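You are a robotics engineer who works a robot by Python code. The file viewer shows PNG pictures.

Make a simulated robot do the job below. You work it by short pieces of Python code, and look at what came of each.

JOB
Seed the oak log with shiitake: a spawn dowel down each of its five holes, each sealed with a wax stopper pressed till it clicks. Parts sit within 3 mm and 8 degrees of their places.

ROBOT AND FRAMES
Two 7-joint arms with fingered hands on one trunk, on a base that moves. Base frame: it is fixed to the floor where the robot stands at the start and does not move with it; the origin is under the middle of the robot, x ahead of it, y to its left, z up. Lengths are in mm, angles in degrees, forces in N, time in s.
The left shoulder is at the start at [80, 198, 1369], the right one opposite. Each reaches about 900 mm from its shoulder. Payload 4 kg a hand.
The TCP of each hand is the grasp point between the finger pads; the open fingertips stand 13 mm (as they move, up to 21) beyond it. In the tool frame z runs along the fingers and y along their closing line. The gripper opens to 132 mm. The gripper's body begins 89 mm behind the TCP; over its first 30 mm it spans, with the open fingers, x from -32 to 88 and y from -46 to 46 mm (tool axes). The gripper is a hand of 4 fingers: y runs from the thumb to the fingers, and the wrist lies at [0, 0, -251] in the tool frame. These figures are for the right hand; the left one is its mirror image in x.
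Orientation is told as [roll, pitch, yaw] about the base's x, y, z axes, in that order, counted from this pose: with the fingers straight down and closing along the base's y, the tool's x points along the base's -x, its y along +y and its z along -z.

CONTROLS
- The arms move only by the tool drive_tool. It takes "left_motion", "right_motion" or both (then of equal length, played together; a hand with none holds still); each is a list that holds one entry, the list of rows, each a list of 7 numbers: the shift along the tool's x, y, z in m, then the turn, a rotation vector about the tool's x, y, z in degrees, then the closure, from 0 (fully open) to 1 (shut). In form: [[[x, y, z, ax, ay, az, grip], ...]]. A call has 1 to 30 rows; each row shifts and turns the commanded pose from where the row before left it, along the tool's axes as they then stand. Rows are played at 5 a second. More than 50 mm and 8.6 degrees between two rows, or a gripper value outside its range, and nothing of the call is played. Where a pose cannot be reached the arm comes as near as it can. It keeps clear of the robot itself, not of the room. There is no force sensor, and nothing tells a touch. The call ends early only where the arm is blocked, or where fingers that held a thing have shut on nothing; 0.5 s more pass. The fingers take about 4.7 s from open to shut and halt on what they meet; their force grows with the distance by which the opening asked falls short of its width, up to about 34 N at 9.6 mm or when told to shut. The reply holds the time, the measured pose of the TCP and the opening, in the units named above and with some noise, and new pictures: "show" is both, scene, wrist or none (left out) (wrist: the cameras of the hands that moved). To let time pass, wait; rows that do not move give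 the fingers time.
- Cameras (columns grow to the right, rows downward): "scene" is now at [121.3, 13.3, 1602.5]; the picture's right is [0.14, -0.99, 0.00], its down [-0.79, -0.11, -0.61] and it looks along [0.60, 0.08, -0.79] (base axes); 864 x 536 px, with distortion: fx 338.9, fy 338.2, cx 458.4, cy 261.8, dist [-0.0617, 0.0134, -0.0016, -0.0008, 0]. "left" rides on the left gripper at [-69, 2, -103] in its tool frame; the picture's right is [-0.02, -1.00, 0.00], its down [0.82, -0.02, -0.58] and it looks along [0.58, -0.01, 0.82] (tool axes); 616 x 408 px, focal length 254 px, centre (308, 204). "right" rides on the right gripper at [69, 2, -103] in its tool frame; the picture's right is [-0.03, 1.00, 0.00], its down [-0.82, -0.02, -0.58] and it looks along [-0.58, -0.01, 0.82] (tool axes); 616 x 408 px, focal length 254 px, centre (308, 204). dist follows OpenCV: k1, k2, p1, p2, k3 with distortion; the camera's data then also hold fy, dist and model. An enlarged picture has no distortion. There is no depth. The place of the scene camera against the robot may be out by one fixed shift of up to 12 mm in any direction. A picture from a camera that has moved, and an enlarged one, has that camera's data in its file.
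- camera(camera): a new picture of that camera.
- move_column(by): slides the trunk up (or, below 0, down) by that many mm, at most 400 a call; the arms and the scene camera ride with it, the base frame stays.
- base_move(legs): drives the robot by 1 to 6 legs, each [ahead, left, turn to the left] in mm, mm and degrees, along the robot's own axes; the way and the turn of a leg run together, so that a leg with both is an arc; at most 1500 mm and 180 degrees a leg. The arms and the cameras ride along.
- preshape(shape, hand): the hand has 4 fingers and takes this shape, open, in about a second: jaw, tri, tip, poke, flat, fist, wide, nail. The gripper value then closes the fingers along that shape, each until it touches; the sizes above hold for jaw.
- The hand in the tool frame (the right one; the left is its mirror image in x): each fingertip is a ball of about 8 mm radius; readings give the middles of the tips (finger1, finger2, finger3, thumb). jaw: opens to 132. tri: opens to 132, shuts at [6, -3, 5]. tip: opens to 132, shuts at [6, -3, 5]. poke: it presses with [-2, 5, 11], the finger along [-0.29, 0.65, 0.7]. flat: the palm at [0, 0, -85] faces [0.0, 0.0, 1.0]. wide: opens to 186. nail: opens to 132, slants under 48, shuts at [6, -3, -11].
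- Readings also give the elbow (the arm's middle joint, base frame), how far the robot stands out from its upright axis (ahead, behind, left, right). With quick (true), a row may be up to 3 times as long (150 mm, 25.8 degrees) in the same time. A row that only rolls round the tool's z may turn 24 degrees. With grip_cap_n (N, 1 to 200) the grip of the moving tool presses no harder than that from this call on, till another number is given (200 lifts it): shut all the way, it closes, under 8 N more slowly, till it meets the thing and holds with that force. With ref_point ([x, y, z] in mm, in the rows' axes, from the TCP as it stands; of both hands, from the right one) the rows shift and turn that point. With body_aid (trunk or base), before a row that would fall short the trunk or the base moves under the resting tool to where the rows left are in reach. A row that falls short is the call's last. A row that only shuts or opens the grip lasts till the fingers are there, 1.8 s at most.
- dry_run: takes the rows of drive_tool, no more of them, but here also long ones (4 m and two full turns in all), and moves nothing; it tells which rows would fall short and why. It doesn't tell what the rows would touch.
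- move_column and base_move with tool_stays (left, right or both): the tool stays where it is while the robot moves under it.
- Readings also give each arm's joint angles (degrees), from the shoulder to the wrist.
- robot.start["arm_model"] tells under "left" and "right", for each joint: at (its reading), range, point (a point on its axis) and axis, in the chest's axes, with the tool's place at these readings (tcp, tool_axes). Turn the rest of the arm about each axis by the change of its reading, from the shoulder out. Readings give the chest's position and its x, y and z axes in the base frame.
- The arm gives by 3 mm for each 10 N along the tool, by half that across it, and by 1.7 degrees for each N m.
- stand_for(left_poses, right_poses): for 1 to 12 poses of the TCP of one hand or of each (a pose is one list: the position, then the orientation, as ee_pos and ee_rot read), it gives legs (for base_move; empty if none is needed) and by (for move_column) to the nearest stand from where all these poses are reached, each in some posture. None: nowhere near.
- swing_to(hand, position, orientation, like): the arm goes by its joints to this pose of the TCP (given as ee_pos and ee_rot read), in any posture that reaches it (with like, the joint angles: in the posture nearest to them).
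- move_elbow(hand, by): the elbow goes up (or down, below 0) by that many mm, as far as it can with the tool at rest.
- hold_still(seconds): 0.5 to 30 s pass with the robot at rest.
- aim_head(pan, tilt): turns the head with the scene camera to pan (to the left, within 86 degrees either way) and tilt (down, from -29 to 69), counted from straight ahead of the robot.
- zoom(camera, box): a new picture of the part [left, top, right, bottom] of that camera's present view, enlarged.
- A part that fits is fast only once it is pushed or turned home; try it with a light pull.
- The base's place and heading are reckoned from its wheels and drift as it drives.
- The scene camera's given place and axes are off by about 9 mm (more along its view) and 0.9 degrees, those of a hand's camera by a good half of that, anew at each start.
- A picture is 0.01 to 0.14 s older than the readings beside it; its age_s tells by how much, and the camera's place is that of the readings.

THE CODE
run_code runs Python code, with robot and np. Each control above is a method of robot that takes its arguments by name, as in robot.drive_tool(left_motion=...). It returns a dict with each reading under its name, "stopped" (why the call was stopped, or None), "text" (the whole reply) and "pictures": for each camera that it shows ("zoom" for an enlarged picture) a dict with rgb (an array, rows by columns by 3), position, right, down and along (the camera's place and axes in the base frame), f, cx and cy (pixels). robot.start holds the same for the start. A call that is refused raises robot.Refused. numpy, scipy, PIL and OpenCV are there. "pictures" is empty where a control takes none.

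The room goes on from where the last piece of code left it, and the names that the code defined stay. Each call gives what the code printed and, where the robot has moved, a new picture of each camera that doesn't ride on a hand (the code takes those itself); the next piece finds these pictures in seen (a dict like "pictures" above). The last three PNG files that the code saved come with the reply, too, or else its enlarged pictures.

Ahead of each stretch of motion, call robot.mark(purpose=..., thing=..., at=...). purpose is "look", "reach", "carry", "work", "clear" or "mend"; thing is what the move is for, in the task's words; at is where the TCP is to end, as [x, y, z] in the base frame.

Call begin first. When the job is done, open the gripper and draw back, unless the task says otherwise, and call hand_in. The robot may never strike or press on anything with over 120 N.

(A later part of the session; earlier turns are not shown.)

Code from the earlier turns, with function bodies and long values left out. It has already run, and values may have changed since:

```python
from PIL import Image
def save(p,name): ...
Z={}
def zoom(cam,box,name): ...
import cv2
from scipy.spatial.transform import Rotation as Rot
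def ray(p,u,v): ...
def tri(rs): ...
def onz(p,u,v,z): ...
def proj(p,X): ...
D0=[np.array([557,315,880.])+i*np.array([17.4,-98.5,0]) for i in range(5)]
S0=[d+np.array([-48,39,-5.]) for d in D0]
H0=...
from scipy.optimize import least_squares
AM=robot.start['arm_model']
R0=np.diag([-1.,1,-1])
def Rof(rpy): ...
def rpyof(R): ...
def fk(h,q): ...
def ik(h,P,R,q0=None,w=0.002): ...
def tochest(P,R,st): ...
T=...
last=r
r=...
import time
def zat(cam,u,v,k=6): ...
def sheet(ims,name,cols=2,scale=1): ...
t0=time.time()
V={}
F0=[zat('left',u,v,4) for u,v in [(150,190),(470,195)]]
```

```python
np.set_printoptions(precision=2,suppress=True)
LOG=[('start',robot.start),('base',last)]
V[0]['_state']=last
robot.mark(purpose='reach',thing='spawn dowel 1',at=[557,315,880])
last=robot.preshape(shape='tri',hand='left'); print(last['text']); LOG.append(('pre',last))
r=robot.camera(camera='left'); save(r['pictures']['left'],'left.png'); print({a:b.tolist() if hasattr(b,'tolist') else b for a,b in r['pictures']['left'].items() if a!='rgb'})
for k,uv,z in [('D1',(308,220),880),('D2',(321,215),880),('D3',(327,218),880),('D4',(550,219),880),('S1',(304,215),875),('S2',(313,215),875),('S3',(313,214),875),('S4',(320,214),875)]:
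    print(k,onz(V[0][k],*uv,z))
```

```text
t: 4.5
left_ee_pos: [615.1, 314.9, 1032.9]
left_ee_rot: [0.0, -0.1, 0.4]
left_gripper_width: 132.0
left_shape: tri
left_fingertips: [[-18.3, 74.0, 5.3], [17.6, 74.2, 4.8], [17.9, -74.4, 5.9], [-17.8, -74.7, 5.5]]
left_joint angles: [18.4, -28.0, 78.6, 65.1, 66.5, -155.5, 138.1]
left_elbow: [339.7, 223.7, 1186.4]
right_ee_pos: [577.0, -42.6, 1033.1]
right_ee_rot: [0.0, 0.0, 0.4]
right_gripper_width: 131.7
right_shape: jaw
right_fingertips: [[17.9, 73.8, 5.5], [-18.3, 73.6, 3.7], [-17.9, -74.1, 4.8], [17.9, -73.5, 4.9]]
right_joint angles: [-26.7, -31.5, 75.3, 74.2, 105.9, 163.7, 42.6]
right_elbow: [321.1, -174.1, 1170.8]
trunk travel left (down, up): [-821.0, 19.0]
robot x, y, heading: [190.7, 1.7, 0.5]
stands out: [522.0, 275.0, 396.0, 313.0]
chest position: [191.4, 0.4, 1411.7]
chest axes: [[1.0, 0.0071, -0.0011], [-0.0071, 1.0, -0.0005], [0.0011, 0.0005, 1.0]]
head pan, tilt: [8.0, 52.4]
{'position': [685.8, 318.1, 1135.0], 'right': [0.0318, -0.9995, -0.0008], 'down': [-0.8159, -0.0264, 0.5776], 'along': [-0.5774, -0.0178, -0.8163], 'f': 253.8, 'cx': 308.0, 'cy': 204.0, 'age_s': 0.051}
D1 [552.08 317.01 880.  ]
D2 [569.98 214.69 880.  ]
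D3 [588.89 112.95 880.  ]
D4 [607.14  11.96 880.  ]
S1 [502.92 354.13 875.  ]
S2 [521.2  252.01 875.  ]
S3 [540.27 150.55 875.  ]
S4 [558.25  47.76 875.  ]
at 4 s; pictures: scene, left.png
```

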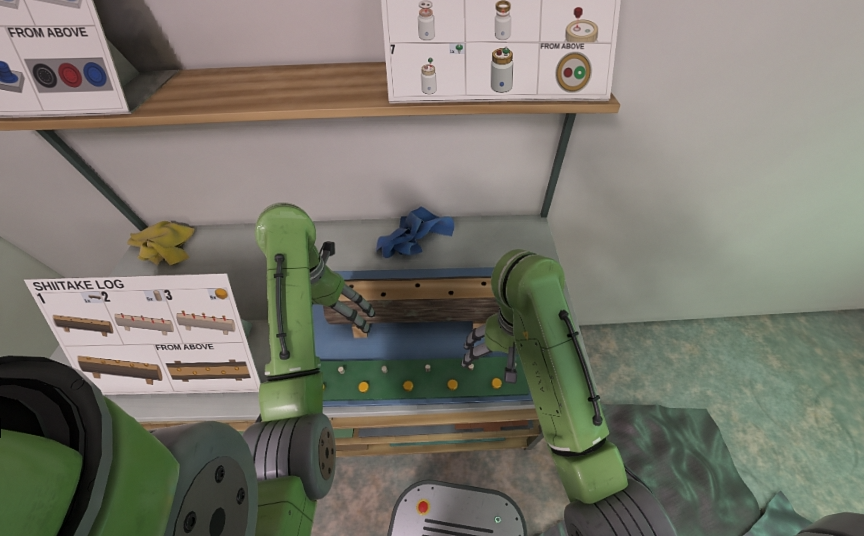

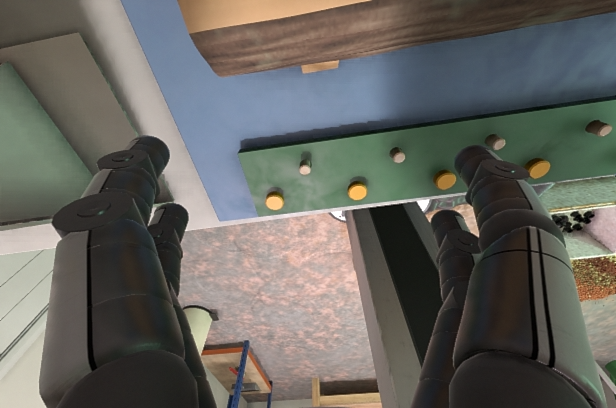

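```python
from scipy.ndimage import map_coordinates, gaussian_filter
def projN(p,X):
    q=np.atleast_2d(X)-p['position']; z=q@p['along']
    return np.c_[p['cx']+p['f']*(q@p['right'])/z,p['cy']+p['f']*(q@p['down'])/z]
def circ(c,r,n=90,ax=None):
    a=np.linspace(0,2*np.pi,n,endpoint=False)
    if ax is None: e1,e2=np.array([1.,0,0]),np.array([0,1.,0])
    else:
        ax=np.array(ax,float)/np.linalg.norm(ax); e1=np.array([1.,0,0]);e1=e1-ax*(e1@ax);e1/=np.linalg.norm(e1);e2=np.cross(ax,e1)
    return np.array(c)+r*(np.outer(np.cos(a),e1)+np.outer(np.sin(a),e2))
def normals(uv):
    t=np.roll(uv,-1,0)-np.roll(uv,1,0); n=np.c_[t[:,1],-t[:,0]]; n/=np.linalg.norm(n,axis=1)[:,None]
    if np.sum(n*(uv-uv.mean(0)))<0: n=-n
    return n
def samp(g,uv): return map_coordinates(g,[uv[...,1]-0.5,uv[...,0]-0.5],order=1,mode='nearest')
def fitcirc(p,c,r,sign,search=40,mask=None):
    # sign +1: brighter inside, -1: darker inside.  pixel centre at +0.5
    g=gaussian_filter(np.log(p['rgb'].astype(float).mean(2)+25),0.9)
    c=np.array(c,float); uv=projN(p,circ(c,r,48)); n=normals(uv); uc=uv.mean(0)
    sh=np.stack(np.meshgrid(np.arange(-search,search+1,1.5),np.arange(-search,search+1,1.5)),-1).reshape(-1,1,2)
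    best=(-1e9,)
    for s in [0.94,0.97,1,1.03,1.06]:
        u2=uc+(uv-uc)*s
        d=sign*(samp(g,u2+sh-2*n)-samp(g,u2+sh+2*n)); sc=np.tanh(d/(0.06 if sign>0 else 0.4)).mean(1); i=sc.argmax()
        if sc[i]>best[0]: best=(sc[i],s,sh[i,0])
    u0=projN(p,c)[0]+best[2]; c=onz(p,u0[0],u0[1],c[2]); r=r*best[1]
    for it,w in enumerate([4,3]):
        uv=projN(p,circ(c,r,120)); n=normals(uv); ts=np.arange(-w,w+.01,0.25)
        P=uv[:,None]+ts[None,:,None]*n[:,None]
        d=sign*(samp(np.exp(g),P-0.75*n[:,None])-samp(np.exp(g),P+0.75*n[:,None])); i=d.argmax(1); m=d.max(1)
        ok=(i>0)&(i<len(ts)-1)&(m>2.0)&(uv[:,0]>3)&(uv[:,1]>3)&(uv[:,0]<g.shape[1]-3)&(uv[:,1]<g.shape[0]-3)
        E=P[np.arange(len(i)),i][ok]
        if len(E)<25: return None
        W=np.array([onz(p,u,v,c[2]) for u,v in E])
        mmpx=np.linalg.norm(c-p['position'])/p['f']
        s=least_squares(lambda x:np.hypot(W[:,0]-x[0],W[:,1]-x[1])-x[2],[c[0],c[1],r],loss='cauchy',f_scale=0.5*mmpx)
        c=np.array([s.x[0],s.x[1],c[2]]); r=s.x[2]
    return dict(c=c,r=r,uv=projN(p,c)[0],score=best[0],inl=float(np.sum(np.abs(s.fun)<mmpx)/120))
def draw(p,curves,col=(0,255,255)):
    im=(p['rgb'] if isinstance(p,dict) else p).copy()
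    for uv in curves:
        for u,v in uv:
            if 0<=u<im.shape[1] and 0<=v<im.shape[0]: cv2.circle(im,(int(u),int(v)),1,col,-1)
    return im
def crop(im,uv,s=110):
    im=np.pad(im,((s,s),(s,s),(0,0))); u,v=int(np.clip(uv[0],0,im.shape[1]-2*s)),int(np.clip(uv[1],0,im.shape[0]-2*s)); return im[v:v+2*s,u:u+2*s]
LM={}
for i in range(5):
    LM['D%d'%(i+1)]=np.array([552.1,317,880])+i*np.array([18.3,-101.7,0]); LM['S%d'%(i+1)]=np.array([502.9,354.1,875])+i*np.array([18.4,-102,0]); LM['H%d'%(i+1)]=H0[i].copy()
RAD={'D':4.7,'S':9.2,'H':6.6}; SG={'D':1,'S':1,'H':-1}
V[1]={k:zat('left',u,v) for k,(u,v) in {'D1':(305,169),'S1':(275,202),'D2':(397,158),'S2':(357,192),'D3':(496,144),'S3':(445,181),'S4':(538,170),'D4':(598,130)}.items()}
for vi in (0,1):
  ims=[]
  for k,p in V[vi].items():
    if k[0]=='_': continue
    f=fitcirc(p,LM[k],RAD[k[0]],SG[k[0]],search=20); print(vi,k,f)
    ims.append(crop(draw(p,[projN(p,circ(f['c'],f['r'],30))]),f['uv']))
V[1]['_state']=last
sheet(ims,'a.png',4,1.3)
```

```text
0 D1 {'c': array([551.18, 317.03, 880.  ]), 'r': np.float64(5.264561356845534), 'uv': array([307.77, 224.3 ]), 'score': np.float64(0.8455464780175649), 'inl': 0.625}
0 S1 {'c': array([501.59, 354.11, 875.  ]), 'r': np.float64(10.031810882101452), 'uv': array([304.35, 220.22]), 'score': np.float64(0.9969938572466045), 'inl': 0.7666666666666667}
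0 D2 {'c': array([569.56, 214.29, 880.  ]), 'r': np.float64(5.204810426182302), 'uv': array([322.63, 217.17]), 'score': np.float64(0.7359980311001895), 'inl': 0.7166666666666667}
0 S2 {'c': array([520.26, 251.75, 875.  ]), 'r': np.float64(10.054095480294738), 'uv': array([313.57, 218.96]), 'score': np.float64(0.9829300006529476), 'inl': 0.7166666666666667}
0 D3 {'c': array([588.6 , 112.53, 880.  ]), 'r': np.float64(5.038954151127929), 'uv': array([328.57, 219.62]), 'score': np.float64(0.909745024254644), 'inl': 0.8}
0 S3 {'c': array([539.1 , 149.68, 875.  ]), 'r': np.float64(9.953280095388529), 'uv': array([315.36, 219.24]), 'score': np.float64(0.8548837170628577), 'inl': 0.75}
0 S4 {'c': array([557.77,  47.98, 875.  ]), 'r': np.float64(9.833645661478565), 'uv': array([317.46, 216.19]), 'score': np.float64(0.8765670428648011), 'inl': 0.7833333333333333}
0 D4 {'c': array([606.88,  11.13, 880.  ]), 'r': np.float64(4.971693483285394), 'uv': array([553.74, 220.61]), 'score': np.float64(0.9460293302223844), 'inl': 0.8916666666666667}
1 D1 {'c': array([551.18, 317.34, 880.  ]), 'r': np.float64(5.277835146277427), 'uv': array([308.35, 214.57]), 'score': np.float64(0.8468015368752088), 'inl': 0.6333333333333333}
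1 S1 {'c': array([501.58, 354.54, 875.  ]), 'r': np.float64(10.049855075771116), 'uv': array([304.46, 211.99]), 'score': np.float64(0.9976324446601561), 'inl': 0.7}
1 D2 {'c': array([569.5, 214.5, 880. ]), 'r': np.float64(5.214681592443473), 'uv': array([323.86, 207.06]), 'score': np.float64(0.7331529686964516), 'inl': 0.7083333333333334}
1 S2 {'c': array([520.19, 252.04, 875.  ]), 'r': np.float64(10.072170105790466), 'uv': array([314.48, 210.4 ]), 'score': np.float64(0.9793121525061798), 'inl': 0.7083333333333334}
1 D3 {'c': array([588.47, 112.69, 880.  ]), 'r': np.float64(5.047245145608149), 'uv': array([330.34, 209.1 ]), 'score': np.float64(0.8772100245266333), 'inl': 0.8}
1 S3 {'c': array([538.95, 149.9 , 875.  ]), 'r': np.float64(9.965108404759027), 'uv': array([316.81, 210.42]), 'score': np.float64(0.8368963494504998), 'inl': 0.775}
1 S4 {'c': array([557.57,  48.16, 875.  ]), 'r': np.float64(9.83770275588997), 'uv': array([319.5 , 206.93]), 'score': np.float64(0.8549771185422556), 'inl': 0.8}
1 D4 {'c': array([606.65,  11.23, 880.  ]), 'r': np.float64(4.963871079479313), 'uv': array([556.06, 209.8 ]), 'score': np.float64(0.9478318862868008), 'inl': 0.8916666666666667}
at 4 s; pictures: a.png
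```

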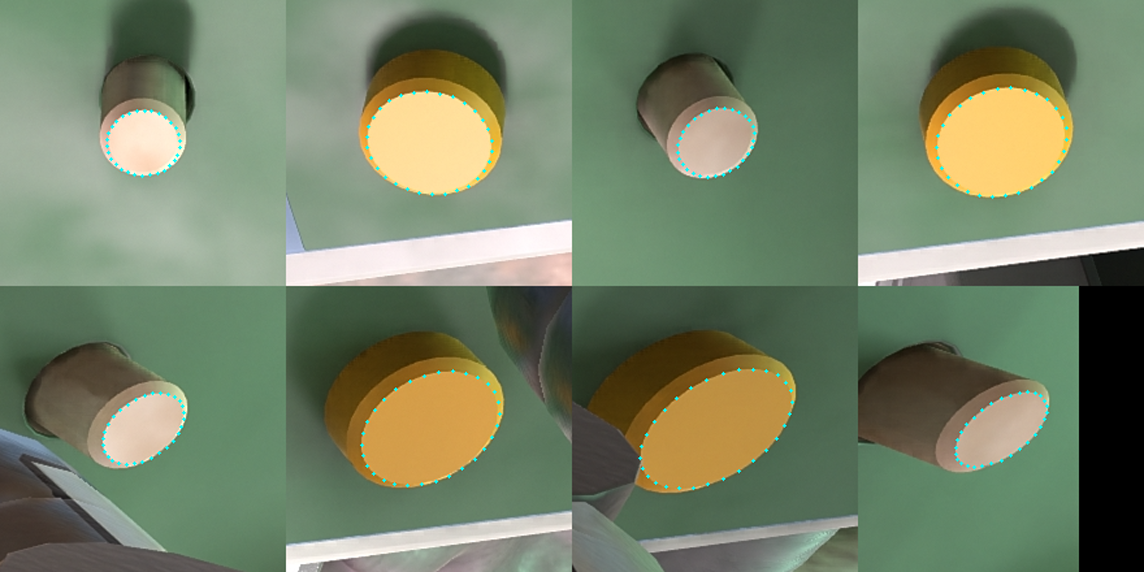

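```python
from scipy.spatial.transform import Slerp
from scipy.interpolate import PchipInterpolator
CMD={'left':[np.array([615.2,315.6,1032.8]),Rof([0,0,0.4]),0.0],'right':[np.array([577.0,-41.8,1032.5]),Rof([0,0,0.4]),0.0]}
def rows_from(h,poses):
    P,R,g=CMD[h]; rows=[]
    for P2,R2,g2 in poses:
        rows.append([float(x) for x in np.r_[R.T@(P2-P)/1000,np.degrees(Rot.from_matrix(R.T@R2).as_rotvec()),np.clip(g2,0,1)]]); P,R=P2,R2
    return rows
def ease(n,a=0.6):
    t=np.arange(1,n+1)/n; return (1-a)*t+a*(3*t*t-2*t**3)
def path(h,P2,R2=None,g=None,n=5,ctrl=(),a=0.6,gfast=True):
    # Bezier from the commanded pose via control points
    P,R,g0=CMD[h]; R2=R if R2 is None else R2; g=g0 if g is None else g
    C=[P]+[np.array(c,float) for c in ctrl]+[np.array(P2,float)]
    sl=Slerp([0,1],Rot.from_matrix([R,R2])); out=[]
    for s in np.clip(ease(n,a),0,1):
        c=list(C)
        while len(c)>1: c=[c[i]*(1-s)+c[i+1]*s for i in range(len(c)-1)]
        out.append((c[0],sl(s).as_matrix(),g if gfast else g0+(g-g0)*s))
    return out
def brief(r,h='left'):
    print('t',r['t'],'stop',r['stopped'],'pos',r[h+'_ee_pos'],'rot',r[h+'_ee_rot'],'w',r[h+'_gripper_width'],'cmd',CMD[h][0],rpyof(CMD[h][1]),round(CMD[h][2],3))
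    print('  tips',r[h+'_fingertips'],'q',r[h+'_joint angles'],'chest',r['chest position'])
def drive(left=None,right=None,dry=False,**kw):
    global last
    a={}
    if left: a['left_motion']=[rows_from('left',left)]
    if right: a['right_motion']=[rows_from('right',right)]
    if dry:
        r=robot.dry_run(**a); print(r['text']); return r
    r=robot.drive_tool(**a,**kw)
    if left: CMD['left']=list(left[-1])
    if right: CMD['right']=list(right[-1])
    last=r; LOG.append(([x.copy() if hasattr(x,'copy') else x for x in CMD['left']],r))
    if left: brief(r,'left')
    if right: brief(r,'right')
    if r['stopped']: print(r['text'])
    return r
st=(191.4,0.4,0.4,1411.7)
for P,rpy in [([520,-330,1040],[0,-35,60]),([500,-330,1050],[0,-35,55]),([480,-300,1050],[0,-35,55]),([540,-360,1040],[0,-35,65])]:
    R=Rof(rpy); q,e=ik('right',*tochest(P,R,st)); cp=np.array(P)+R@[69,2,-103]
    p=dict(position=cp,right=R@[-.03,1,0],down=R@[-.82,-.02,-.58],along=R@[-.58,-.01,.82],f=254,cx=308,cy=204)
    print(P,rpy,q,round(e,1),cp,{k:projN(p,LM[k])[0].round() for k in ['H1','H5','D1','D5','S1','S5']})
drive(left=path('left',[552,318,925],Rof([0,0,-80]),0.7,n=16),right=path('right',[500,-330,1050],Rof([0,-35,55]),n=16),dry=True)
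```

```text
[520, -330, 1040] [0, -35, 60] [ 55.94 -50.65  92.    63.37 146.   158.57 -81.93] 0.0 [ 460.47 -429.11 1084.8 ] {'H1': array([362., 253.]), 'H5': array([287., 237.]), 'D1': array([416., 216.]), 'D5': array([328., 164.]), 'S1': array([436., 215.]), 'S5': array([363., 163.])}
[500, -330, 1050] [0, -35, 55] [ 60.09 -56.56  92.    70.99 144.38 161.   -82.3 ] 1.4 [ 432.06 -423.55 1094.8 ] {'H1': array([375., 249.]), 'H5': array([297., 234.]), 'D1': array([430., 211.]), 'D5': array([331., 161.]), 'S1': array([451., 209.]), 'S5': array([366., 158.])}
[480, -300, 1050] [0, -35, 55] [ 59.88 -63.    87.59  82.3  144.51 161.   -81.82] 6.8 [ 412.06 -393.55 1094.8 ] {'H1': array([365., 248.]), 'H5': array([281., 233.]), 'D1': array([419., 210.]), 'D5': array([311., 158.]), 'S1': array([441., 208.]), 'S5': array([347., 155.])}
[540, -360, 1040] [0, -35, 65] [ 55.   -38.    92.    49.16 142.68 161.   -88.77] 2.2 [ 489.33 -463.92 1084.8 ] {'H1': array([351., 254.]), 'H5': array([285., 238.]), 'D1': array([404., 221.]), 'D5': array([332., 170.]), 'S1': array([422., 220.]), 'S5': array([364., 170.])}
right hand would fall short: row 8, 11, 12, 13, 14, 15, 16 (row 8: the arm would meet the robot's body; short by 14.0 mm and 3.0 degrees; another posture of the arm reaches the last pose; with body_aid the robot looks for a place from which the rows are in reach)
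left fingertips at the last pose, as now bent (base frame): [[628.0, 313.0, 920.0], [622.0, 348.0, 920.0], [476.0, 323.0, 920.0], [483.0, 287.0, 920.0]]
right fingertips at the last pose, as now bent (base frame): [[432.0, -297.0, 1035.0], [449.0, -273.0, 1056.0], [570.0, -358.0, 1056.0], [553.0, -382.0, 1035.0]]
at 4 s; pictures: scene
```

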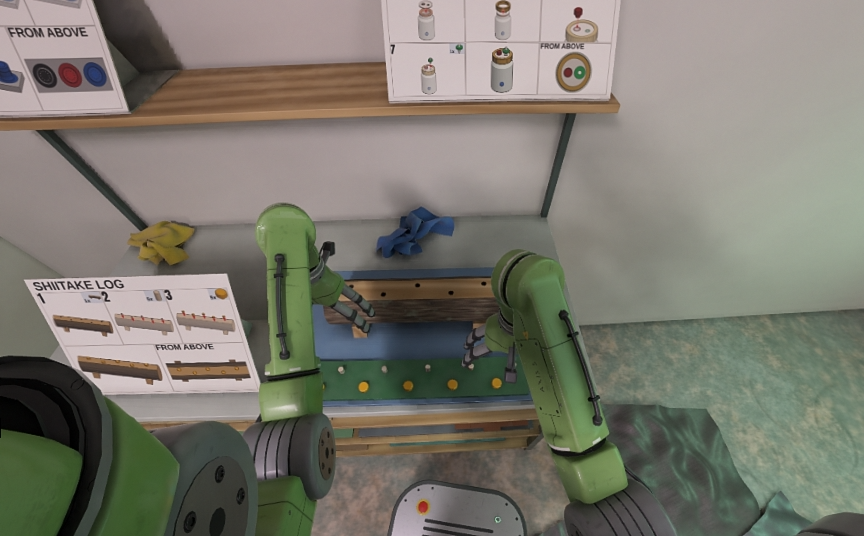

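```python
for P,rpy in [([540,-320,1000],[0,-35,55]),([560,-330,1000],[0,-35,58]),([520,-310,990],[0,-38,52]),([540,-320,1020],[0,-45,55])]:
    R=Rof(rpy); q,e=ik('right',*tochest(P,R,st)); cp=np.array(P)+R@[69,2,-103]
    p=dict(position=cp,right=R@[-.03,1,0],down=R@[-.82,-.02,-.58],along=R@[-.58,-.01,.82],f=254,cx=308,cy=204)
    print(P,rpy,q,round(e,1),cp,{k:projN(p,LM[k])[0].round() for k in ['H1','H5','D1','D5','S1','S5']})
    drive(right=path('right',P,R,n=16),dry=True)
```

```text
[540, -320, 1000] [0, -35, 55] [ 52.71 -41.76  70.73  76.88 155.88 148.39 -65.33] 0.0 [ 472.06 -413.55 1044.8 ] {'H1': array([389., 264.]), 'H5': array([309., 254.]), 'D1': array([449., 225.]), 'D5': array([351., 180.]), 'S1': array([472., 223.]), 'S5': array([390., 176.])}
right hand would fall short: row 8 (row 8: the arm would meet the robot's body; short by 7.0 mm and 2.0 degrees; another posture of the arm reaches the last pose; with body_aid the robot looks for a place from which the rows are in reach)
right fingertips at the last pose, as now bent (base frame): [[472.0, -287.0, 985.0], [489.0, -263.0, 1006.0], [610.0, -348.0, 1006.0], [593.0, -372.0, 985.0]]
[560, -330, 1000] [0, -35, 58] [ 50.61 -35.69  70.86  70.32 155.29 148.94 -66.77] 0.0 [ 497.05 -426.97 1044.8 ] {'H1': array([384., 265.]), 'H5': array([310., 254.]), 'D1': array([444., 227.]), 'D5': array([357., 180.]), 'S1': array([465., 225.]), 'S5': array([396., 177.])}
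right hand would fall short: row 8 (row 8: the arm would meet the robot's body; short by 12.0 mm and 3.0 degrees; another posture of the arm reaches the last pose; with body_aid the robot looks for a place from which the rows are in reach)
right fingertips at the last pose, as now bent (base frame): [[490.0, -301.0, 985.0], [506.0, -276.0, 1006.0], [631.0, -354.0, 1006.0], [615.0, -379.0, 985.0]]
[520, -310, 990] [0, -38, 52] [ 57.22 -45.43  66.93  82.16 159.51 147.1  -65.75] 0.0 [ 445.91 -401.59 1028.68] {'H1': array([392., 256.]), 'H5': array([309., 248.]), 'D1': array([454., 217.]), 'D5': array([345., 177.]), 'S1': array([478., 214.]), 'S5': array([385., 173.])}
right hand would fall short: row 8 (row 8: the arm would meet the robot's body; short by 6.0 mm and 1.0 degrees; another posture of the arm reaches the last pose; with body_aid the robot looks for a place from which the rows are in reach)
right fingertips at the last pose, as now bent (base frame): [[454.0, -273.0, 975.0], [471.0, -251.0, 997.0], [588.0, -342.0, 997.0], [570.0, -364.0, 975.0]]
[540, -320, 1020] [0, -45, 55] [ 58.53 -40.87  73.36  70.79 159.37 155.7  -73.58] 0.0 [ 468.6  -418.48 1044.04] {'H1': array([385., 219.]), 'H5': array([308., 210.]), 'D1': array([446., 182.]), 'D5': array([351., 136.]), 'S1': array([469., 179.]), 'S5': array([390., 132.])}
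right hand would fall short: row 8 (row 8: the arm would meet the robot's body; short by 17.0 mm and 4.0 degrees; another posture of the arm reaches the last pose; with body_aid the robot looks for a place from which the rows are in reach)
right fingertips at the last pose, as now bent (base frame): [[473.0, -285.0, 1003.0], [488.0, -264.0, 1029.0], [609.0, -349.0, 1028.0], [595.0, -370.0, 1003.0]]
at 4 s; pictures: scene
```

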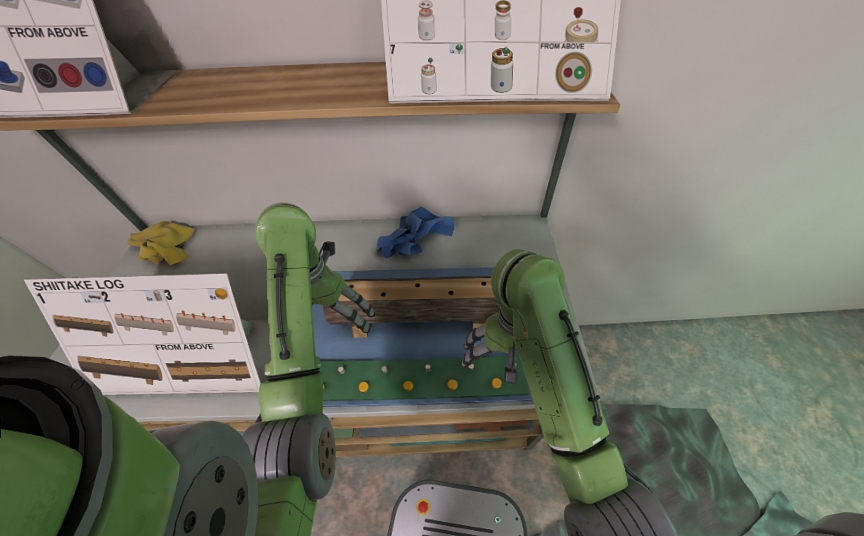

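```python
PR=path('right',[535,-320,995],Rof([0,-36,56]),n=16,ctrl=[[615,-220,990]])
RL=Rof([0,0,-80])
GP=np.array([-6.,-3,5])
PL=path('left',np.array([551.2,317.3,915])-RL@GP,RL,0.68,n=16,ctrl=[[560,318,1000]])
drive(left=PL,right=PR,dry=True)
print([p[0] for p in PL])
```

```text
right hand would fall short: row 8 (row 8: the arm would meet the robot's body; short by 19.0 mm and 4.0 degrees; another posture of the arm reaches the last pose; with body_aid the robot looks for a place from which the rows are in reach)
left fingertips at the last pose, as now bent (base frame): [[629.0, 319.0, 915.0], [623.0, 354.0, 915.0], [477.0, 328.0, 915.0], [483.0, 293.0, 915.0]]
right fingertips at the last pose, as now bent (base frame): [[466.0, -289.0, 980.0], [483.0, -264.0, 1001.0], [605.0, -347.0, 1001.0], [589.0, -371.0, 980.0]]
[array([ 611.74,  315.76, 1030.67]), array([ 607.11,  315.98, 1027.56]), array([ 601.63,  316.28, 1023.45]), array([ 595.62,  316.65, 1018.32]), array([ 589.41,  317.1 , 1012.18]), array([ 583.26,  317.62, 1005.05]), array([577.42, 318.2 , 997.02]), array([572.08, 318.83, 988.2 ]), array([567.37, 319.51, 978.76]), array([563.37, 320.22, 968.92]), array([560.12, 320.93, 958.97]), array([557.6 , 321.63, 949.23]), array([555.73, 322.29, 940.06]), array([554.43, 322.88, 931.85]), array([553.6 , 323.37, 925.03]), array([553.11, 323.73, 920.  ])]
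at 4 s; pictures: scene
```

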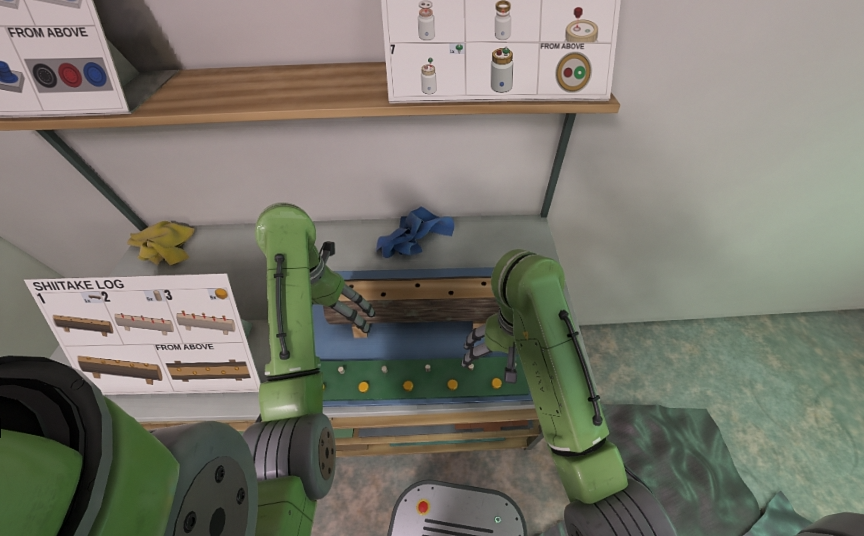

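```python
q=np.array(last['right_joint angles'])
for P,R,g in PR:
    q,e=ik('right',*tochest(P,R,st),q0=q); print(P,q,round(e,1))
for n,ctrl in [(16,[[520,-150,985]]),(20,[[560,-180,985]]),(18,[[540,-120,975]])]:
    print(n,ctrl); drive(right=path('right',[535,-320,995],Rof([0,-36,56]),n=n,ctrl=ctrl,a=0.3),dry=True)
```

```text
[ 579.29  -53.03 1029.85] [-24.61 -31.84  73.3   76.95 108.6  161.    41.46] 0.0
[ 582.08  -68.36 1026.33] [-21.82 -32.89  70.68  81.28 111.93 157.72  39.44] 0.0
[ 584.9   -86.94 1022.23] [-18.13 -34.12  67.7   86.01 116.34 153.61  36.8 ] 0.0
[ 587.3  -107.92 1017.81] [-13.53 -35.47  64.7   90.63 121.67 148.93  33.34] 0.0
[ 588.84 -130.49 1013.36] [ -8.03 -36.9   61.94  94.68 127.68 144.09  28.78] 0.0
[ 589.2  -153.89 1009.1 ] [ -1.67 -38.32  59.64  97.84 134.02 139.56  22.84] 0.0
[ 588.13 -177.42 1005.22] [  5.39 -39.59  57.96  99.87 140.31 135.9   15.33] 0.0
[ 585.5  -200.45 1001.88] [ 12.89 -40.58  56.98 100.62 146.11 133.55   6.32] 0.0
[ 581.33 -222.46  999.15] [ 20.46 -41.2   56.73 100.09 151.01 132.79  -3.89] 0.0
[ 575.75 -243.    997.09] [ 27.73 -41.44  57.18  98.39 154.69 133.62 -14.84] 0.0
[ 569.03 -261.71  995.67] [ 34.38 -41.37  58.24  95.71 157.01 135.77 -25.99] 0.0
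[ 561.57 -278.31  994.85] [ 40.19 -41.11  59.81  92.31 158.01 138.81 -36.86] 0.0
[ 553.85 -292.6   994.5 ] [ 45.06 -40.8   61.77  88.47 157.9  142.28 -47.02] 0.0
[ 546.45 -304.39  994.51] [ 48.96 -40.55  63.98  84.48 157.03 145.69 -56.08] 0.0
[ 539.96 -313.57  994.73] [ 51.92 -40.41  66.18  80.75 155.8  148.67 -63.6 ] 0.0
[ 535. -320.  995.] [ 53.95 -40.36  68.05  77.72 154.63 150.89 -69.15] 0.0
16 [[520, -150, 985]]
right hand would fall short: row 9 (row 9: the arm would meet the robot's body; short by 21.0 mm and 5.0 degrees; another posture of the arm reaches the last pose; with body_aid the robot looks for a place from which the rows are in reach)
right fingertips at the last pose, as now bent (base frame): [[466.0, -289.0, 980.0], [483.0, -264.0, 1001.0], [605.0, -347.0, 1001.0], [589.0, -371.0, 980.0]]
20 [[560, -180, 985]]
right hand would fall short: row 10 (row 10: the arm would meet the robot's body; short by 8.0 mm and 2.0 degrees; another posture of the arm reaches the last pose; with body_aid the robot looks for a place from which the rows are in reach)
right fingertips at the last pose, as now bent (base frame): [[466.0, -289.0, 980.0], [483.0, -264.0, 1001.0], [605.0, -347.0, 1001.0], [589.0, -371.0, 980.0]]
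18 [[540, -120, 975]]
right hand would fall short: row 10 (row 10: the arm would meet the robot's body; short by 7.0 mm and 2.0 degrees; another posture of the arm reaches the last pose; with body_aid the robot looks for a place from which the rows are in reach)
right fingertips at the last pose, as now bent (base frame): [[466.0, -288.0, 980.0], [483.0, -264.0, 1001.0], [605.0, -347.0, 1001.0], [589.0, -371.0, 980.0]]
at 4 s; pictures: scene
```

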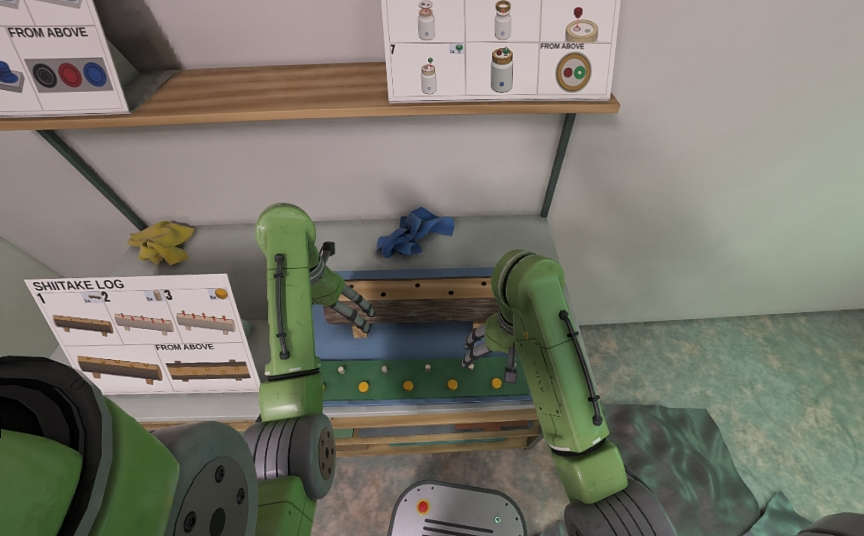

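```python
def rpath(Pe,rpy,ctrl,n=16,pw=2):
    pp=path('right',Pe,Rof(rpy),n=n,ctrl=ctrl,a=0.4); s=ease(n,0.4)
    return [(p[0],Rof([0,rpy[1]*t**pw,0.4+(rpy[2]-0.4)*t]),0.) for p,t in zip(pp,s)]
for Pe,rpy,ctrl,pw in [([560,-360,990],[0,-35,60],[[620,-250,990]],2),([580,-400,985],[0,-35,66],[[640,-280,990]],2),([540,-400,985],[0,-35,62],[[630,-300,990]],2)]:
    print(Pe); 
    try: drive(right=rpath(Pe,rpy,ctrl,pw=pw),dry=True)
    except Exception as e: print(e)
```

```text
[560, -360, 990]
right hand would fall short: row 8 (row 8: the arm would meet the robot's body; short by 12.0 mm and 3.0 degrees; another posture of the arm reaches the last pose; with body_aid the robot looks for a place from which the rows are in reach)
right fingertips at the last pose, as now bent (base frame): [[489.0, -334.0, 975.0], [504.0, -308.0, 995.0], [632.0, -382.0, 995.0], [617.0, -408.0, 975.0]]
[580, -400, 985]
every row is in reach
right fingertips at the last pose, as now bent (base frame): [[507.0, -381.0, 970.0], [519.0, -354.0, 991.0], [654.0, -414.0, 991.0], [642.0, -441.0, 970.0]]
[540, -400, 985]
right hand would fall short: row 7 (row 7: the arm would meet the robot's body; short by 10.0 mm and 2.0 degrees; another posture of the arm reaches the last pose; with body_aid the robot looks for a place from which the rows are in reach)
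right fingertips at the last pose, as now bent (base frame): [[468.0, -376.0, 970.0], [482.0, -350.0, 991.0], [613.0, -419.0, 990.0], [599.0, -445.0, 970.0]]
at 4 s; pictures: scene
```

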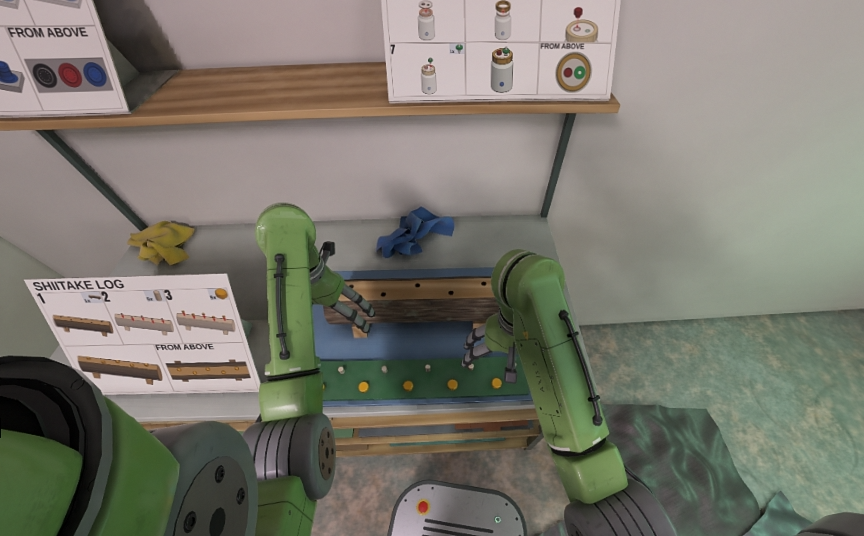

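```python
PR=rpath([580,-400,985],[0,-35,66],[[640,-280,990]])
robot.mark(purpose='reach',thing='spawn dowel 1',at=[553,324,880])
drive(left=PL[:8],right=PR[:8])
def snap(keys=None,k=6,cam='left'):
    full=robot.camera(camera=cam)['pictures'][cam]; v={'_full':full,'_state':last,'_cmd':[np.copy(x) for x in CMD['left']]}
    for key in (LM if keys is None else keys):
        X=LM[key]; dz=(X-full['position'])@full['along']
        if dz<30: continue
        u=projN(corr(full),X)[0]
        if 8<u[0]<608 and 8<u[1]<400:
            kk=min(k,max(2.5,dz/(38 if key[0]=='S' else 26)))
            v[key]=zat(cam,u[0],u[1],kk)
    V[len(V)]=v; print('view',len(V)-1,[k for k in v if k[0]!='_']); return v
def corr(p): return p
v=snap(); save(v['_full'],'left.png')
```

```text
t 7.2 stop None pos [572.3, 319.1, 988.4] rot [-0.2, 0.0, -39.8] w 41.8 cmd [572.08 318.83 988.2 ] [  0.    0.  -39.8] 0.68
  tips [[-18.0, 29.3, 5.5], [18.1, 28.6, 5.0], [18.1, -28.3, 5.4], [-18.1, -28.7, 5.3]] q [21.5, -37.0, 73.3, 74.8, 57.6, -144.7, 85.8] chest [193.4, -1.1, 1413.4]
t 7.2 stop None pos [608.1, -249.8, 999.8] rot [0.3, -8.5, 33.1] w 131.7 cmd [ 609.25 -250.45  999.38] [-0.   -8.75 33.2 ] 0.0
  tips [[17.9, 73.8, 5.5], [-18.3, 73.6, 3.7], [-17.9, -74.1, 4.8], [17.9, -73.5, 4.9]] q [14.3, -38.8, 72.8, 78.9, 135.3, 136.5, -6.2] chest [193.4, -1.1, 1413.4]
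view 2 ['D1', 'S1', 'D2', 'S2']
at 7 s; pictures: scene, left.png
```

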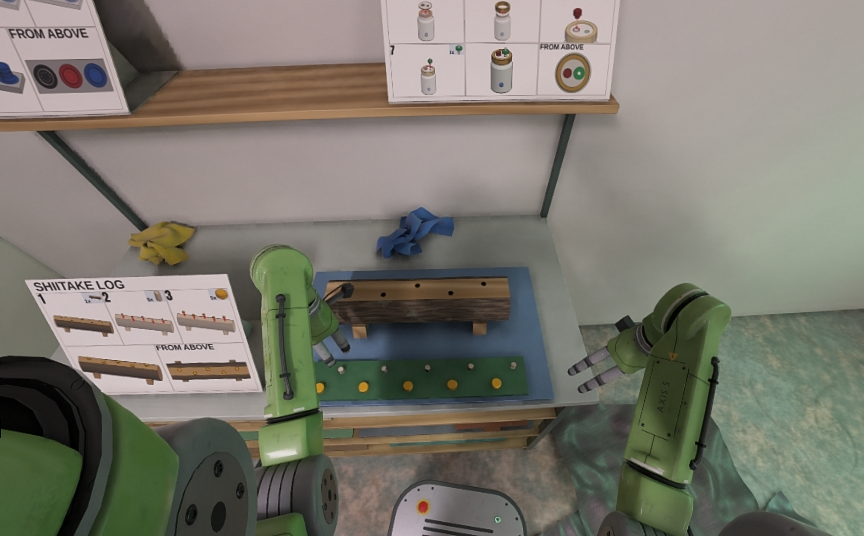

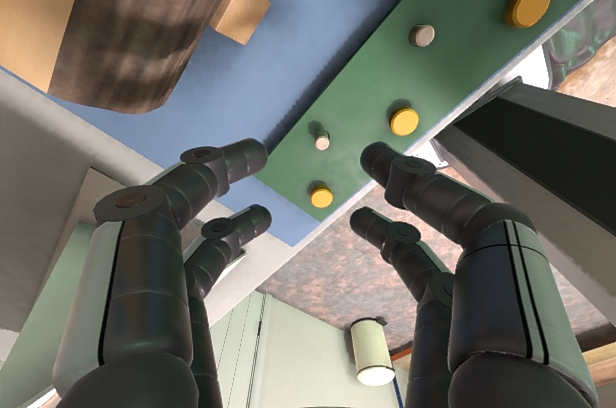

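```python
sheet([v[k] for k in ['D1','S1','D2','S2']],'a.png')
FT=[zat('left',u,vv,6) for u,vv in [(250,155),(378,160),(255,218),(366,222)]]
FTs=last
sheet(FT,'b.png')
SC1={k:zat('scene',u,vv,6) for k,(u,vv) in {'a':(400,290),'b':(470,290),'c':(370,378),'d':(470,376)}.items()}
sheet([SC1['a'],SC1['d']],'c.png',1)
```

```text
at 7 s; pictures: a.png, b.png, c.png
```

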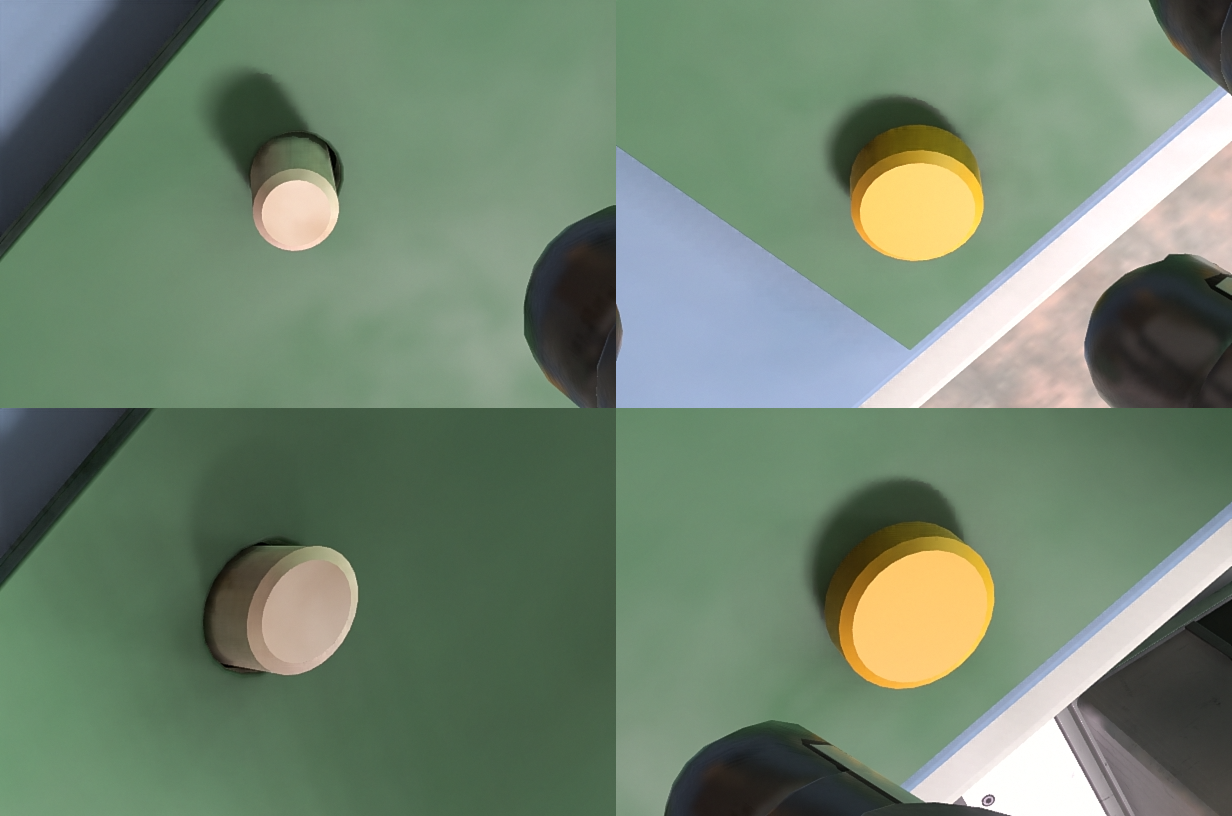

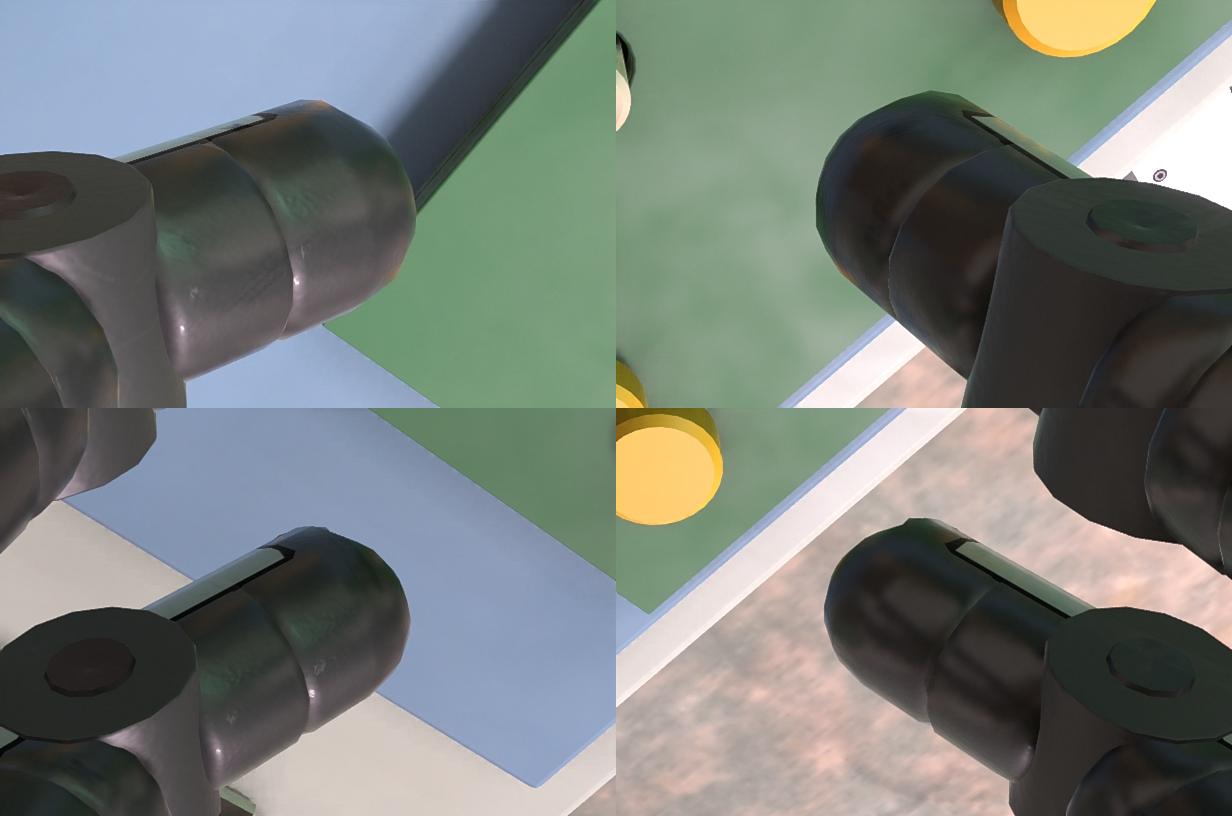

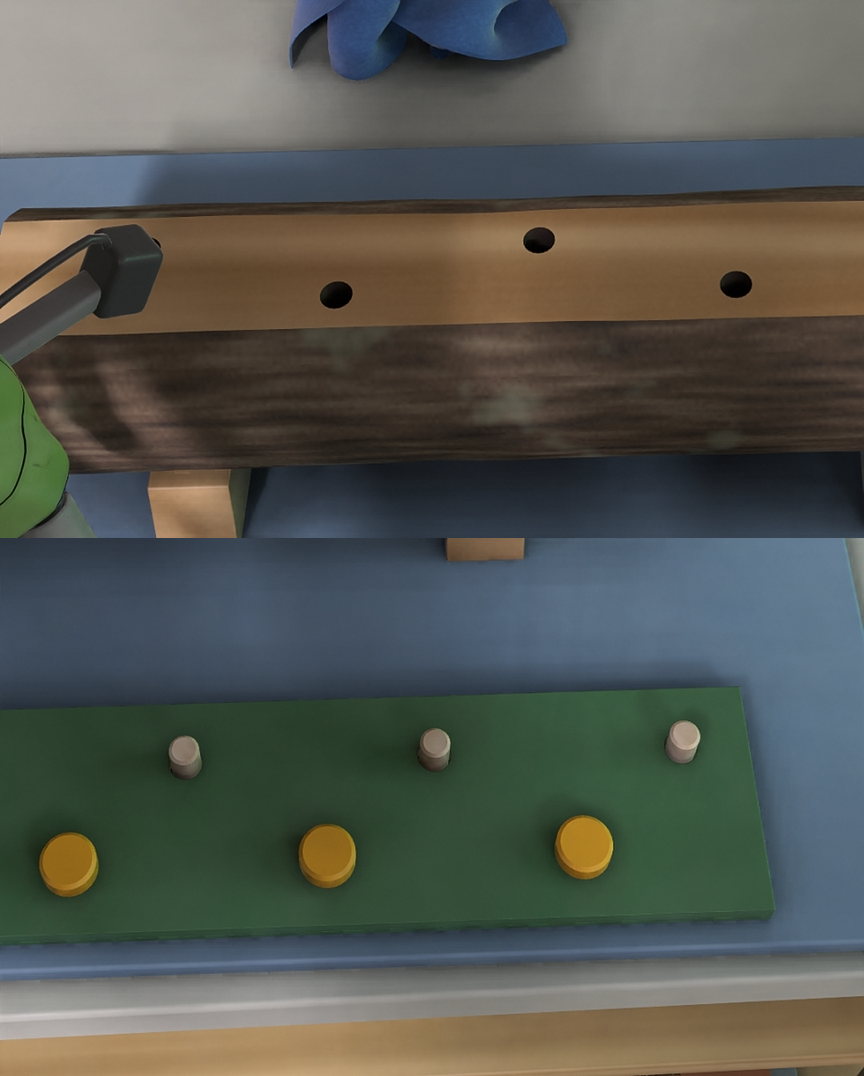

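```python
def edges(p,uv,n,w):
    if '_g' not in p: p['_g']=[gaussian_filter(p['rgb'][...,i].astype(np.float32),0.9) for i in range(3)]
    ts=np.arange(-w,w+.01,0.2); P=uv[:,None]+ts[None,:,None]*n[:,None]
    d=np.stack([samp(g,P-0.75*n[:,None])-samp(g,P+0.75*n[:,None]) for g in p['_g']],-1)
    lum=d@np.array([.3,.59,.11]); d=np.sqrt(lum**2+0.1*(d**2).sum(-1))
    i=d.argmax(1); m=d.max(1); Hh,W=p['rgb'].shape[:2]
    ok=(i>0)&(i<len(ts)-1)&(m>3)&(uv[:,0]>3)&(uv[:,1]>3)&(uv[:,0]<W-3)&(uv[:,1]<Hh-3)
    return P[np.arange(len(i)),i],ok
def onzN(p,E,z):
    d=p['along']+np.outer((E[:,0]-p['cx'])/p['f'],p['right'])+np.outer((E[:,1]-p['cy'])/p['f'],p['down'])
    return p['position']+d*((z-p['position'][2])/d[:,2])[:,None]
RAT={'D':1.26,'S':1.16}
def fit2(p,key,c=None,search=50):
    t=key[0]; f=fitcirc(p,LM[key] if c is None else c,RAD[t],SG[t],search=search)
    if f is None or t=='H': return f
    c=f['c'].copy(); r1=f['r']*(0.97 if t=='D' else 0.99); r2=r1*RAT[t]; mmpx=np.linalg.norm(c-p['position'])/p['f']
    for w in [3.5,2.5,2]:
        ch=r2-r1
        u1=projN(p,circ(c,r1,120)); u2=projN(p,circ(c-[0,0,ch],r2,120)); n1=normals(u1); sep=((u2-u1)*n1).sum(1)
        E1,o1=edges(p,u1,n1,w); E2,o2=edges(p,u2,normals(u2),w)
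        W1=onzN(p,E1[o1&((sep>7)|(sep<0))],c[2]); W2=onzN(p,E2[o2&(sep>=0)],c[2]-ch)
        if len(W1)<10 or len(W2)<15: return None
        s=least_squares(lambda x:np.r_[np.hypot(*(W1[:,:2]-x[:2]).T)-x[2],np.hypot(*(W2[:,:2]-x[:2]).T)-x[3]],[c[0],c[1],r1,r2],loss='cauchy',f_scale=0.6*mmpx)
        c[:2]=s.x[:2]; r1,r2=s.x[2:]
    return dict(c=c,r=r1,r2=r2,uv=projN(p,c)[0],score=f['score'],inl=float(np.sum(np.abs(s.fun)<mmpx)/200))
RAD={'D':4.9,'S':9.7,'H':6.6}
OBS={}
def measure(vi,keys=None,search=50,show='m.png'):
    ims=[]
    for k,p0 in V[vi].items():
        if k[0]=='_' or (keys and k not in keys): continue
        p=corr(p0); f=fit2(p,k,search=search)
        if f is None: print(vi,k,'none'); ims.append(cv2.resize(p['rgb'],(300,300))); continue
        good=f['inl']>0.5
        print(vi,k,f['c'],'r %.2f %.2f sc %.2f inl %.2f'%(f['r'],f.get('r2',0),f['score'],f['inl']),'' if good else 'REJECT')
        if good: OBS[(vi,k)]=dict(xy=(f['uv']-[p['cx'],p['cy']])/p0['f'],rr=f.get('r2',f['r'])/(p['position'][2]-f['c'][2]),c=f['c'])
        cs=[projN(p,circ(f['c'],f['r'],24))]
        if 'r2' in f: cs.append(projN(p,circ(f['c']-[0,0,f['r2']-f['r']],f['r2'],24)))
        ims.append(crop(draw(p,cs),f['uv'],150))
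    if show and ims: sheet(ims,show,4)
measure(1); measure(2)
for k in ['D1','S1','D2','S2']:
    print(k,tri([(V[i][k]['position'],(OBS[(i,k)]['c']-V[i][k]['position'])/np.linalg.norm(OBS[(i,k)]['c']-V[i][k]['position'])) for i in (1,2)]))
```

```text
1 D1 [551.53 317.4  880.  ] r 5.01 6.26 sc 0.92 inl 0.88 
1 S1 [501.82 354.54 875.  ] r 9.90 11.47 sc 1.00 inl 0.90 
1 D2 [569.7  214.71 880.  ] r 4.99 6.25 sc 0.84 inl 0.91 
1 S2 [520.43 252.18 875.  ] r 9.89 11.46 sc 0.98 inl 0.92 
1 D3 [588.49 112.77 880.  ] r 4.99 6.24 sc 0.94 inl 0.93 
1 S3 [539.02 150.05 875.  ] r 9.87 11.44 sc 0.90 inl 0.92 
1 S4 [557.56  48.18 875.  ] r 9.85 11.42 sc 0.91 inl 0.84 
1 D4 [606.67  11.25 880.  ] r 4.97 6.23 sc 0.96 inl 0.93 
2 D1 [552.25 318.86 880.  ] r 5.03 6.30 sc 0.83 inl 0.95 
2 S1 [502.34 356.32 875.  ] r 9.96 11.55 sc 0.96 inl 0.94 
2 D2 [570.51 215.34 880.  ] r 5.02 6.30 sc 0.66 inl 1.06 
2 S2 [521.04 253.17 875.  ] r 9.94 11.53 sc 0.93 inl 1.01 
D1 (array([554.54, 317.53, 886.03]), [np.float64(0.18279545320765542), np.float64(0.1827954532077493)])
S1 (array([506.51, 353.66, 881.91]), [np.float64(0.18424318518294258), np.float64(0.18424318518297522)])
D2 (array([571.76, 216.61, 884.57]), [np.float64(0.05146981386191576), np.float64(0.05146981386189837)])
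S2 (array([523.9 , 253.69, 880.63]), [np.float64(0.13399053957735974), np.float64(0.13399053957734802)])
at 7 s; pictures: m.png
```

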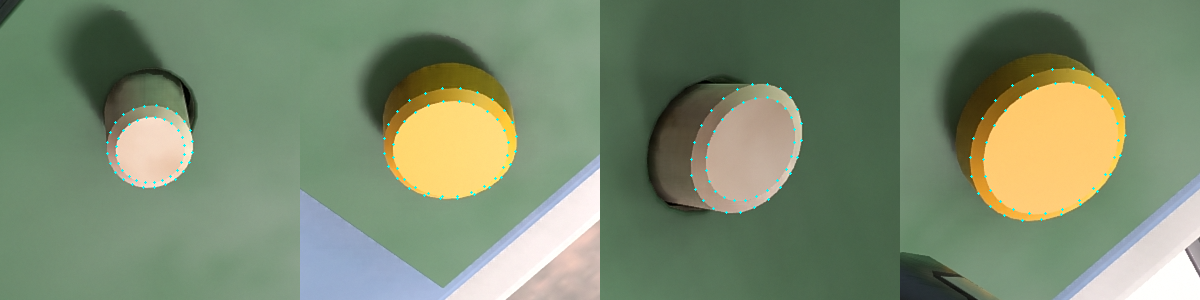

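```python
GP=np.array([-18.,0,5.3])
for i in range(5):
    LM['D%d'%(i+1)]=np.array([556,317,889.])+i*np.array([17.7,-98.4,0]); LM['S%d'%(i+1)]=np.array([508,353,884.])+i*np.array([17.7,-98.4,0])
RAD={'D':4.8,'S':9.5,'H':6.6}
PL2=path('left',np.array([556,317,920])-RL@GP,RL,0.78,n=8,ctrl=[[556,333,965]])
drive(left=PL2,right=PR[8:])
v=snap(); save(v['_full'],'left.png'); measure(3,search=80)
r=robot.camera(camera='right'); save(r['pictures']['right'],'right.png')
```

```text
t 10.0 stop None pos [552.3, 334.4, 925.7] rot [0.1, 0.0, -80.2] w 28.6 cmd [552.87 334.73 925.3 ] [  0.   0. -80.] 0.78
  tips [[-17.8, 22.3, 5.3], [18.0, 21.7, 4.5], [18.4, -21.9, 5.4], [-18.1, -22.5, 5.4]] q [25.5, -30.1, 51.5, 85.7, 51.3, -136.3, 35.3] chest [192.0, -0.7, 1409.9]
t 10.0 stop None pos [578.1, -401.2, 984.2] rot [0.1, -34.8, 65.6] w 131.7 cmd [ 580. -400.  985.] [  0. -35.  66.] 0.0
  tips [[17.9, 73.8, 5.5], [-18.3, 73.6, 3.7], [-17.9, -74.1, 4.8], [17.9, -73.5, 4.9]] q [54.1, -17.8, 75.0, 40.0, 152.8, 147.4, -80.5] chest [192.0, -0.7, 1409.9]
view 3 ['D1', 'S1', 'S2']
3 D1 [554.88 313.   889.  ] r 5.48 6.64 sc 0.60 inl 0.43 REJECT
3 S1 [505.77 354.07 884.  ] r 9.61 11.13 sc 0.61 inl 0.51 
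3 S2 [523.79 254.81 884.  ] r 9.55 11.07 sc 0.67 inl 0.72
at 10 s; pictures: scene, left.png, m.png, right.png
```

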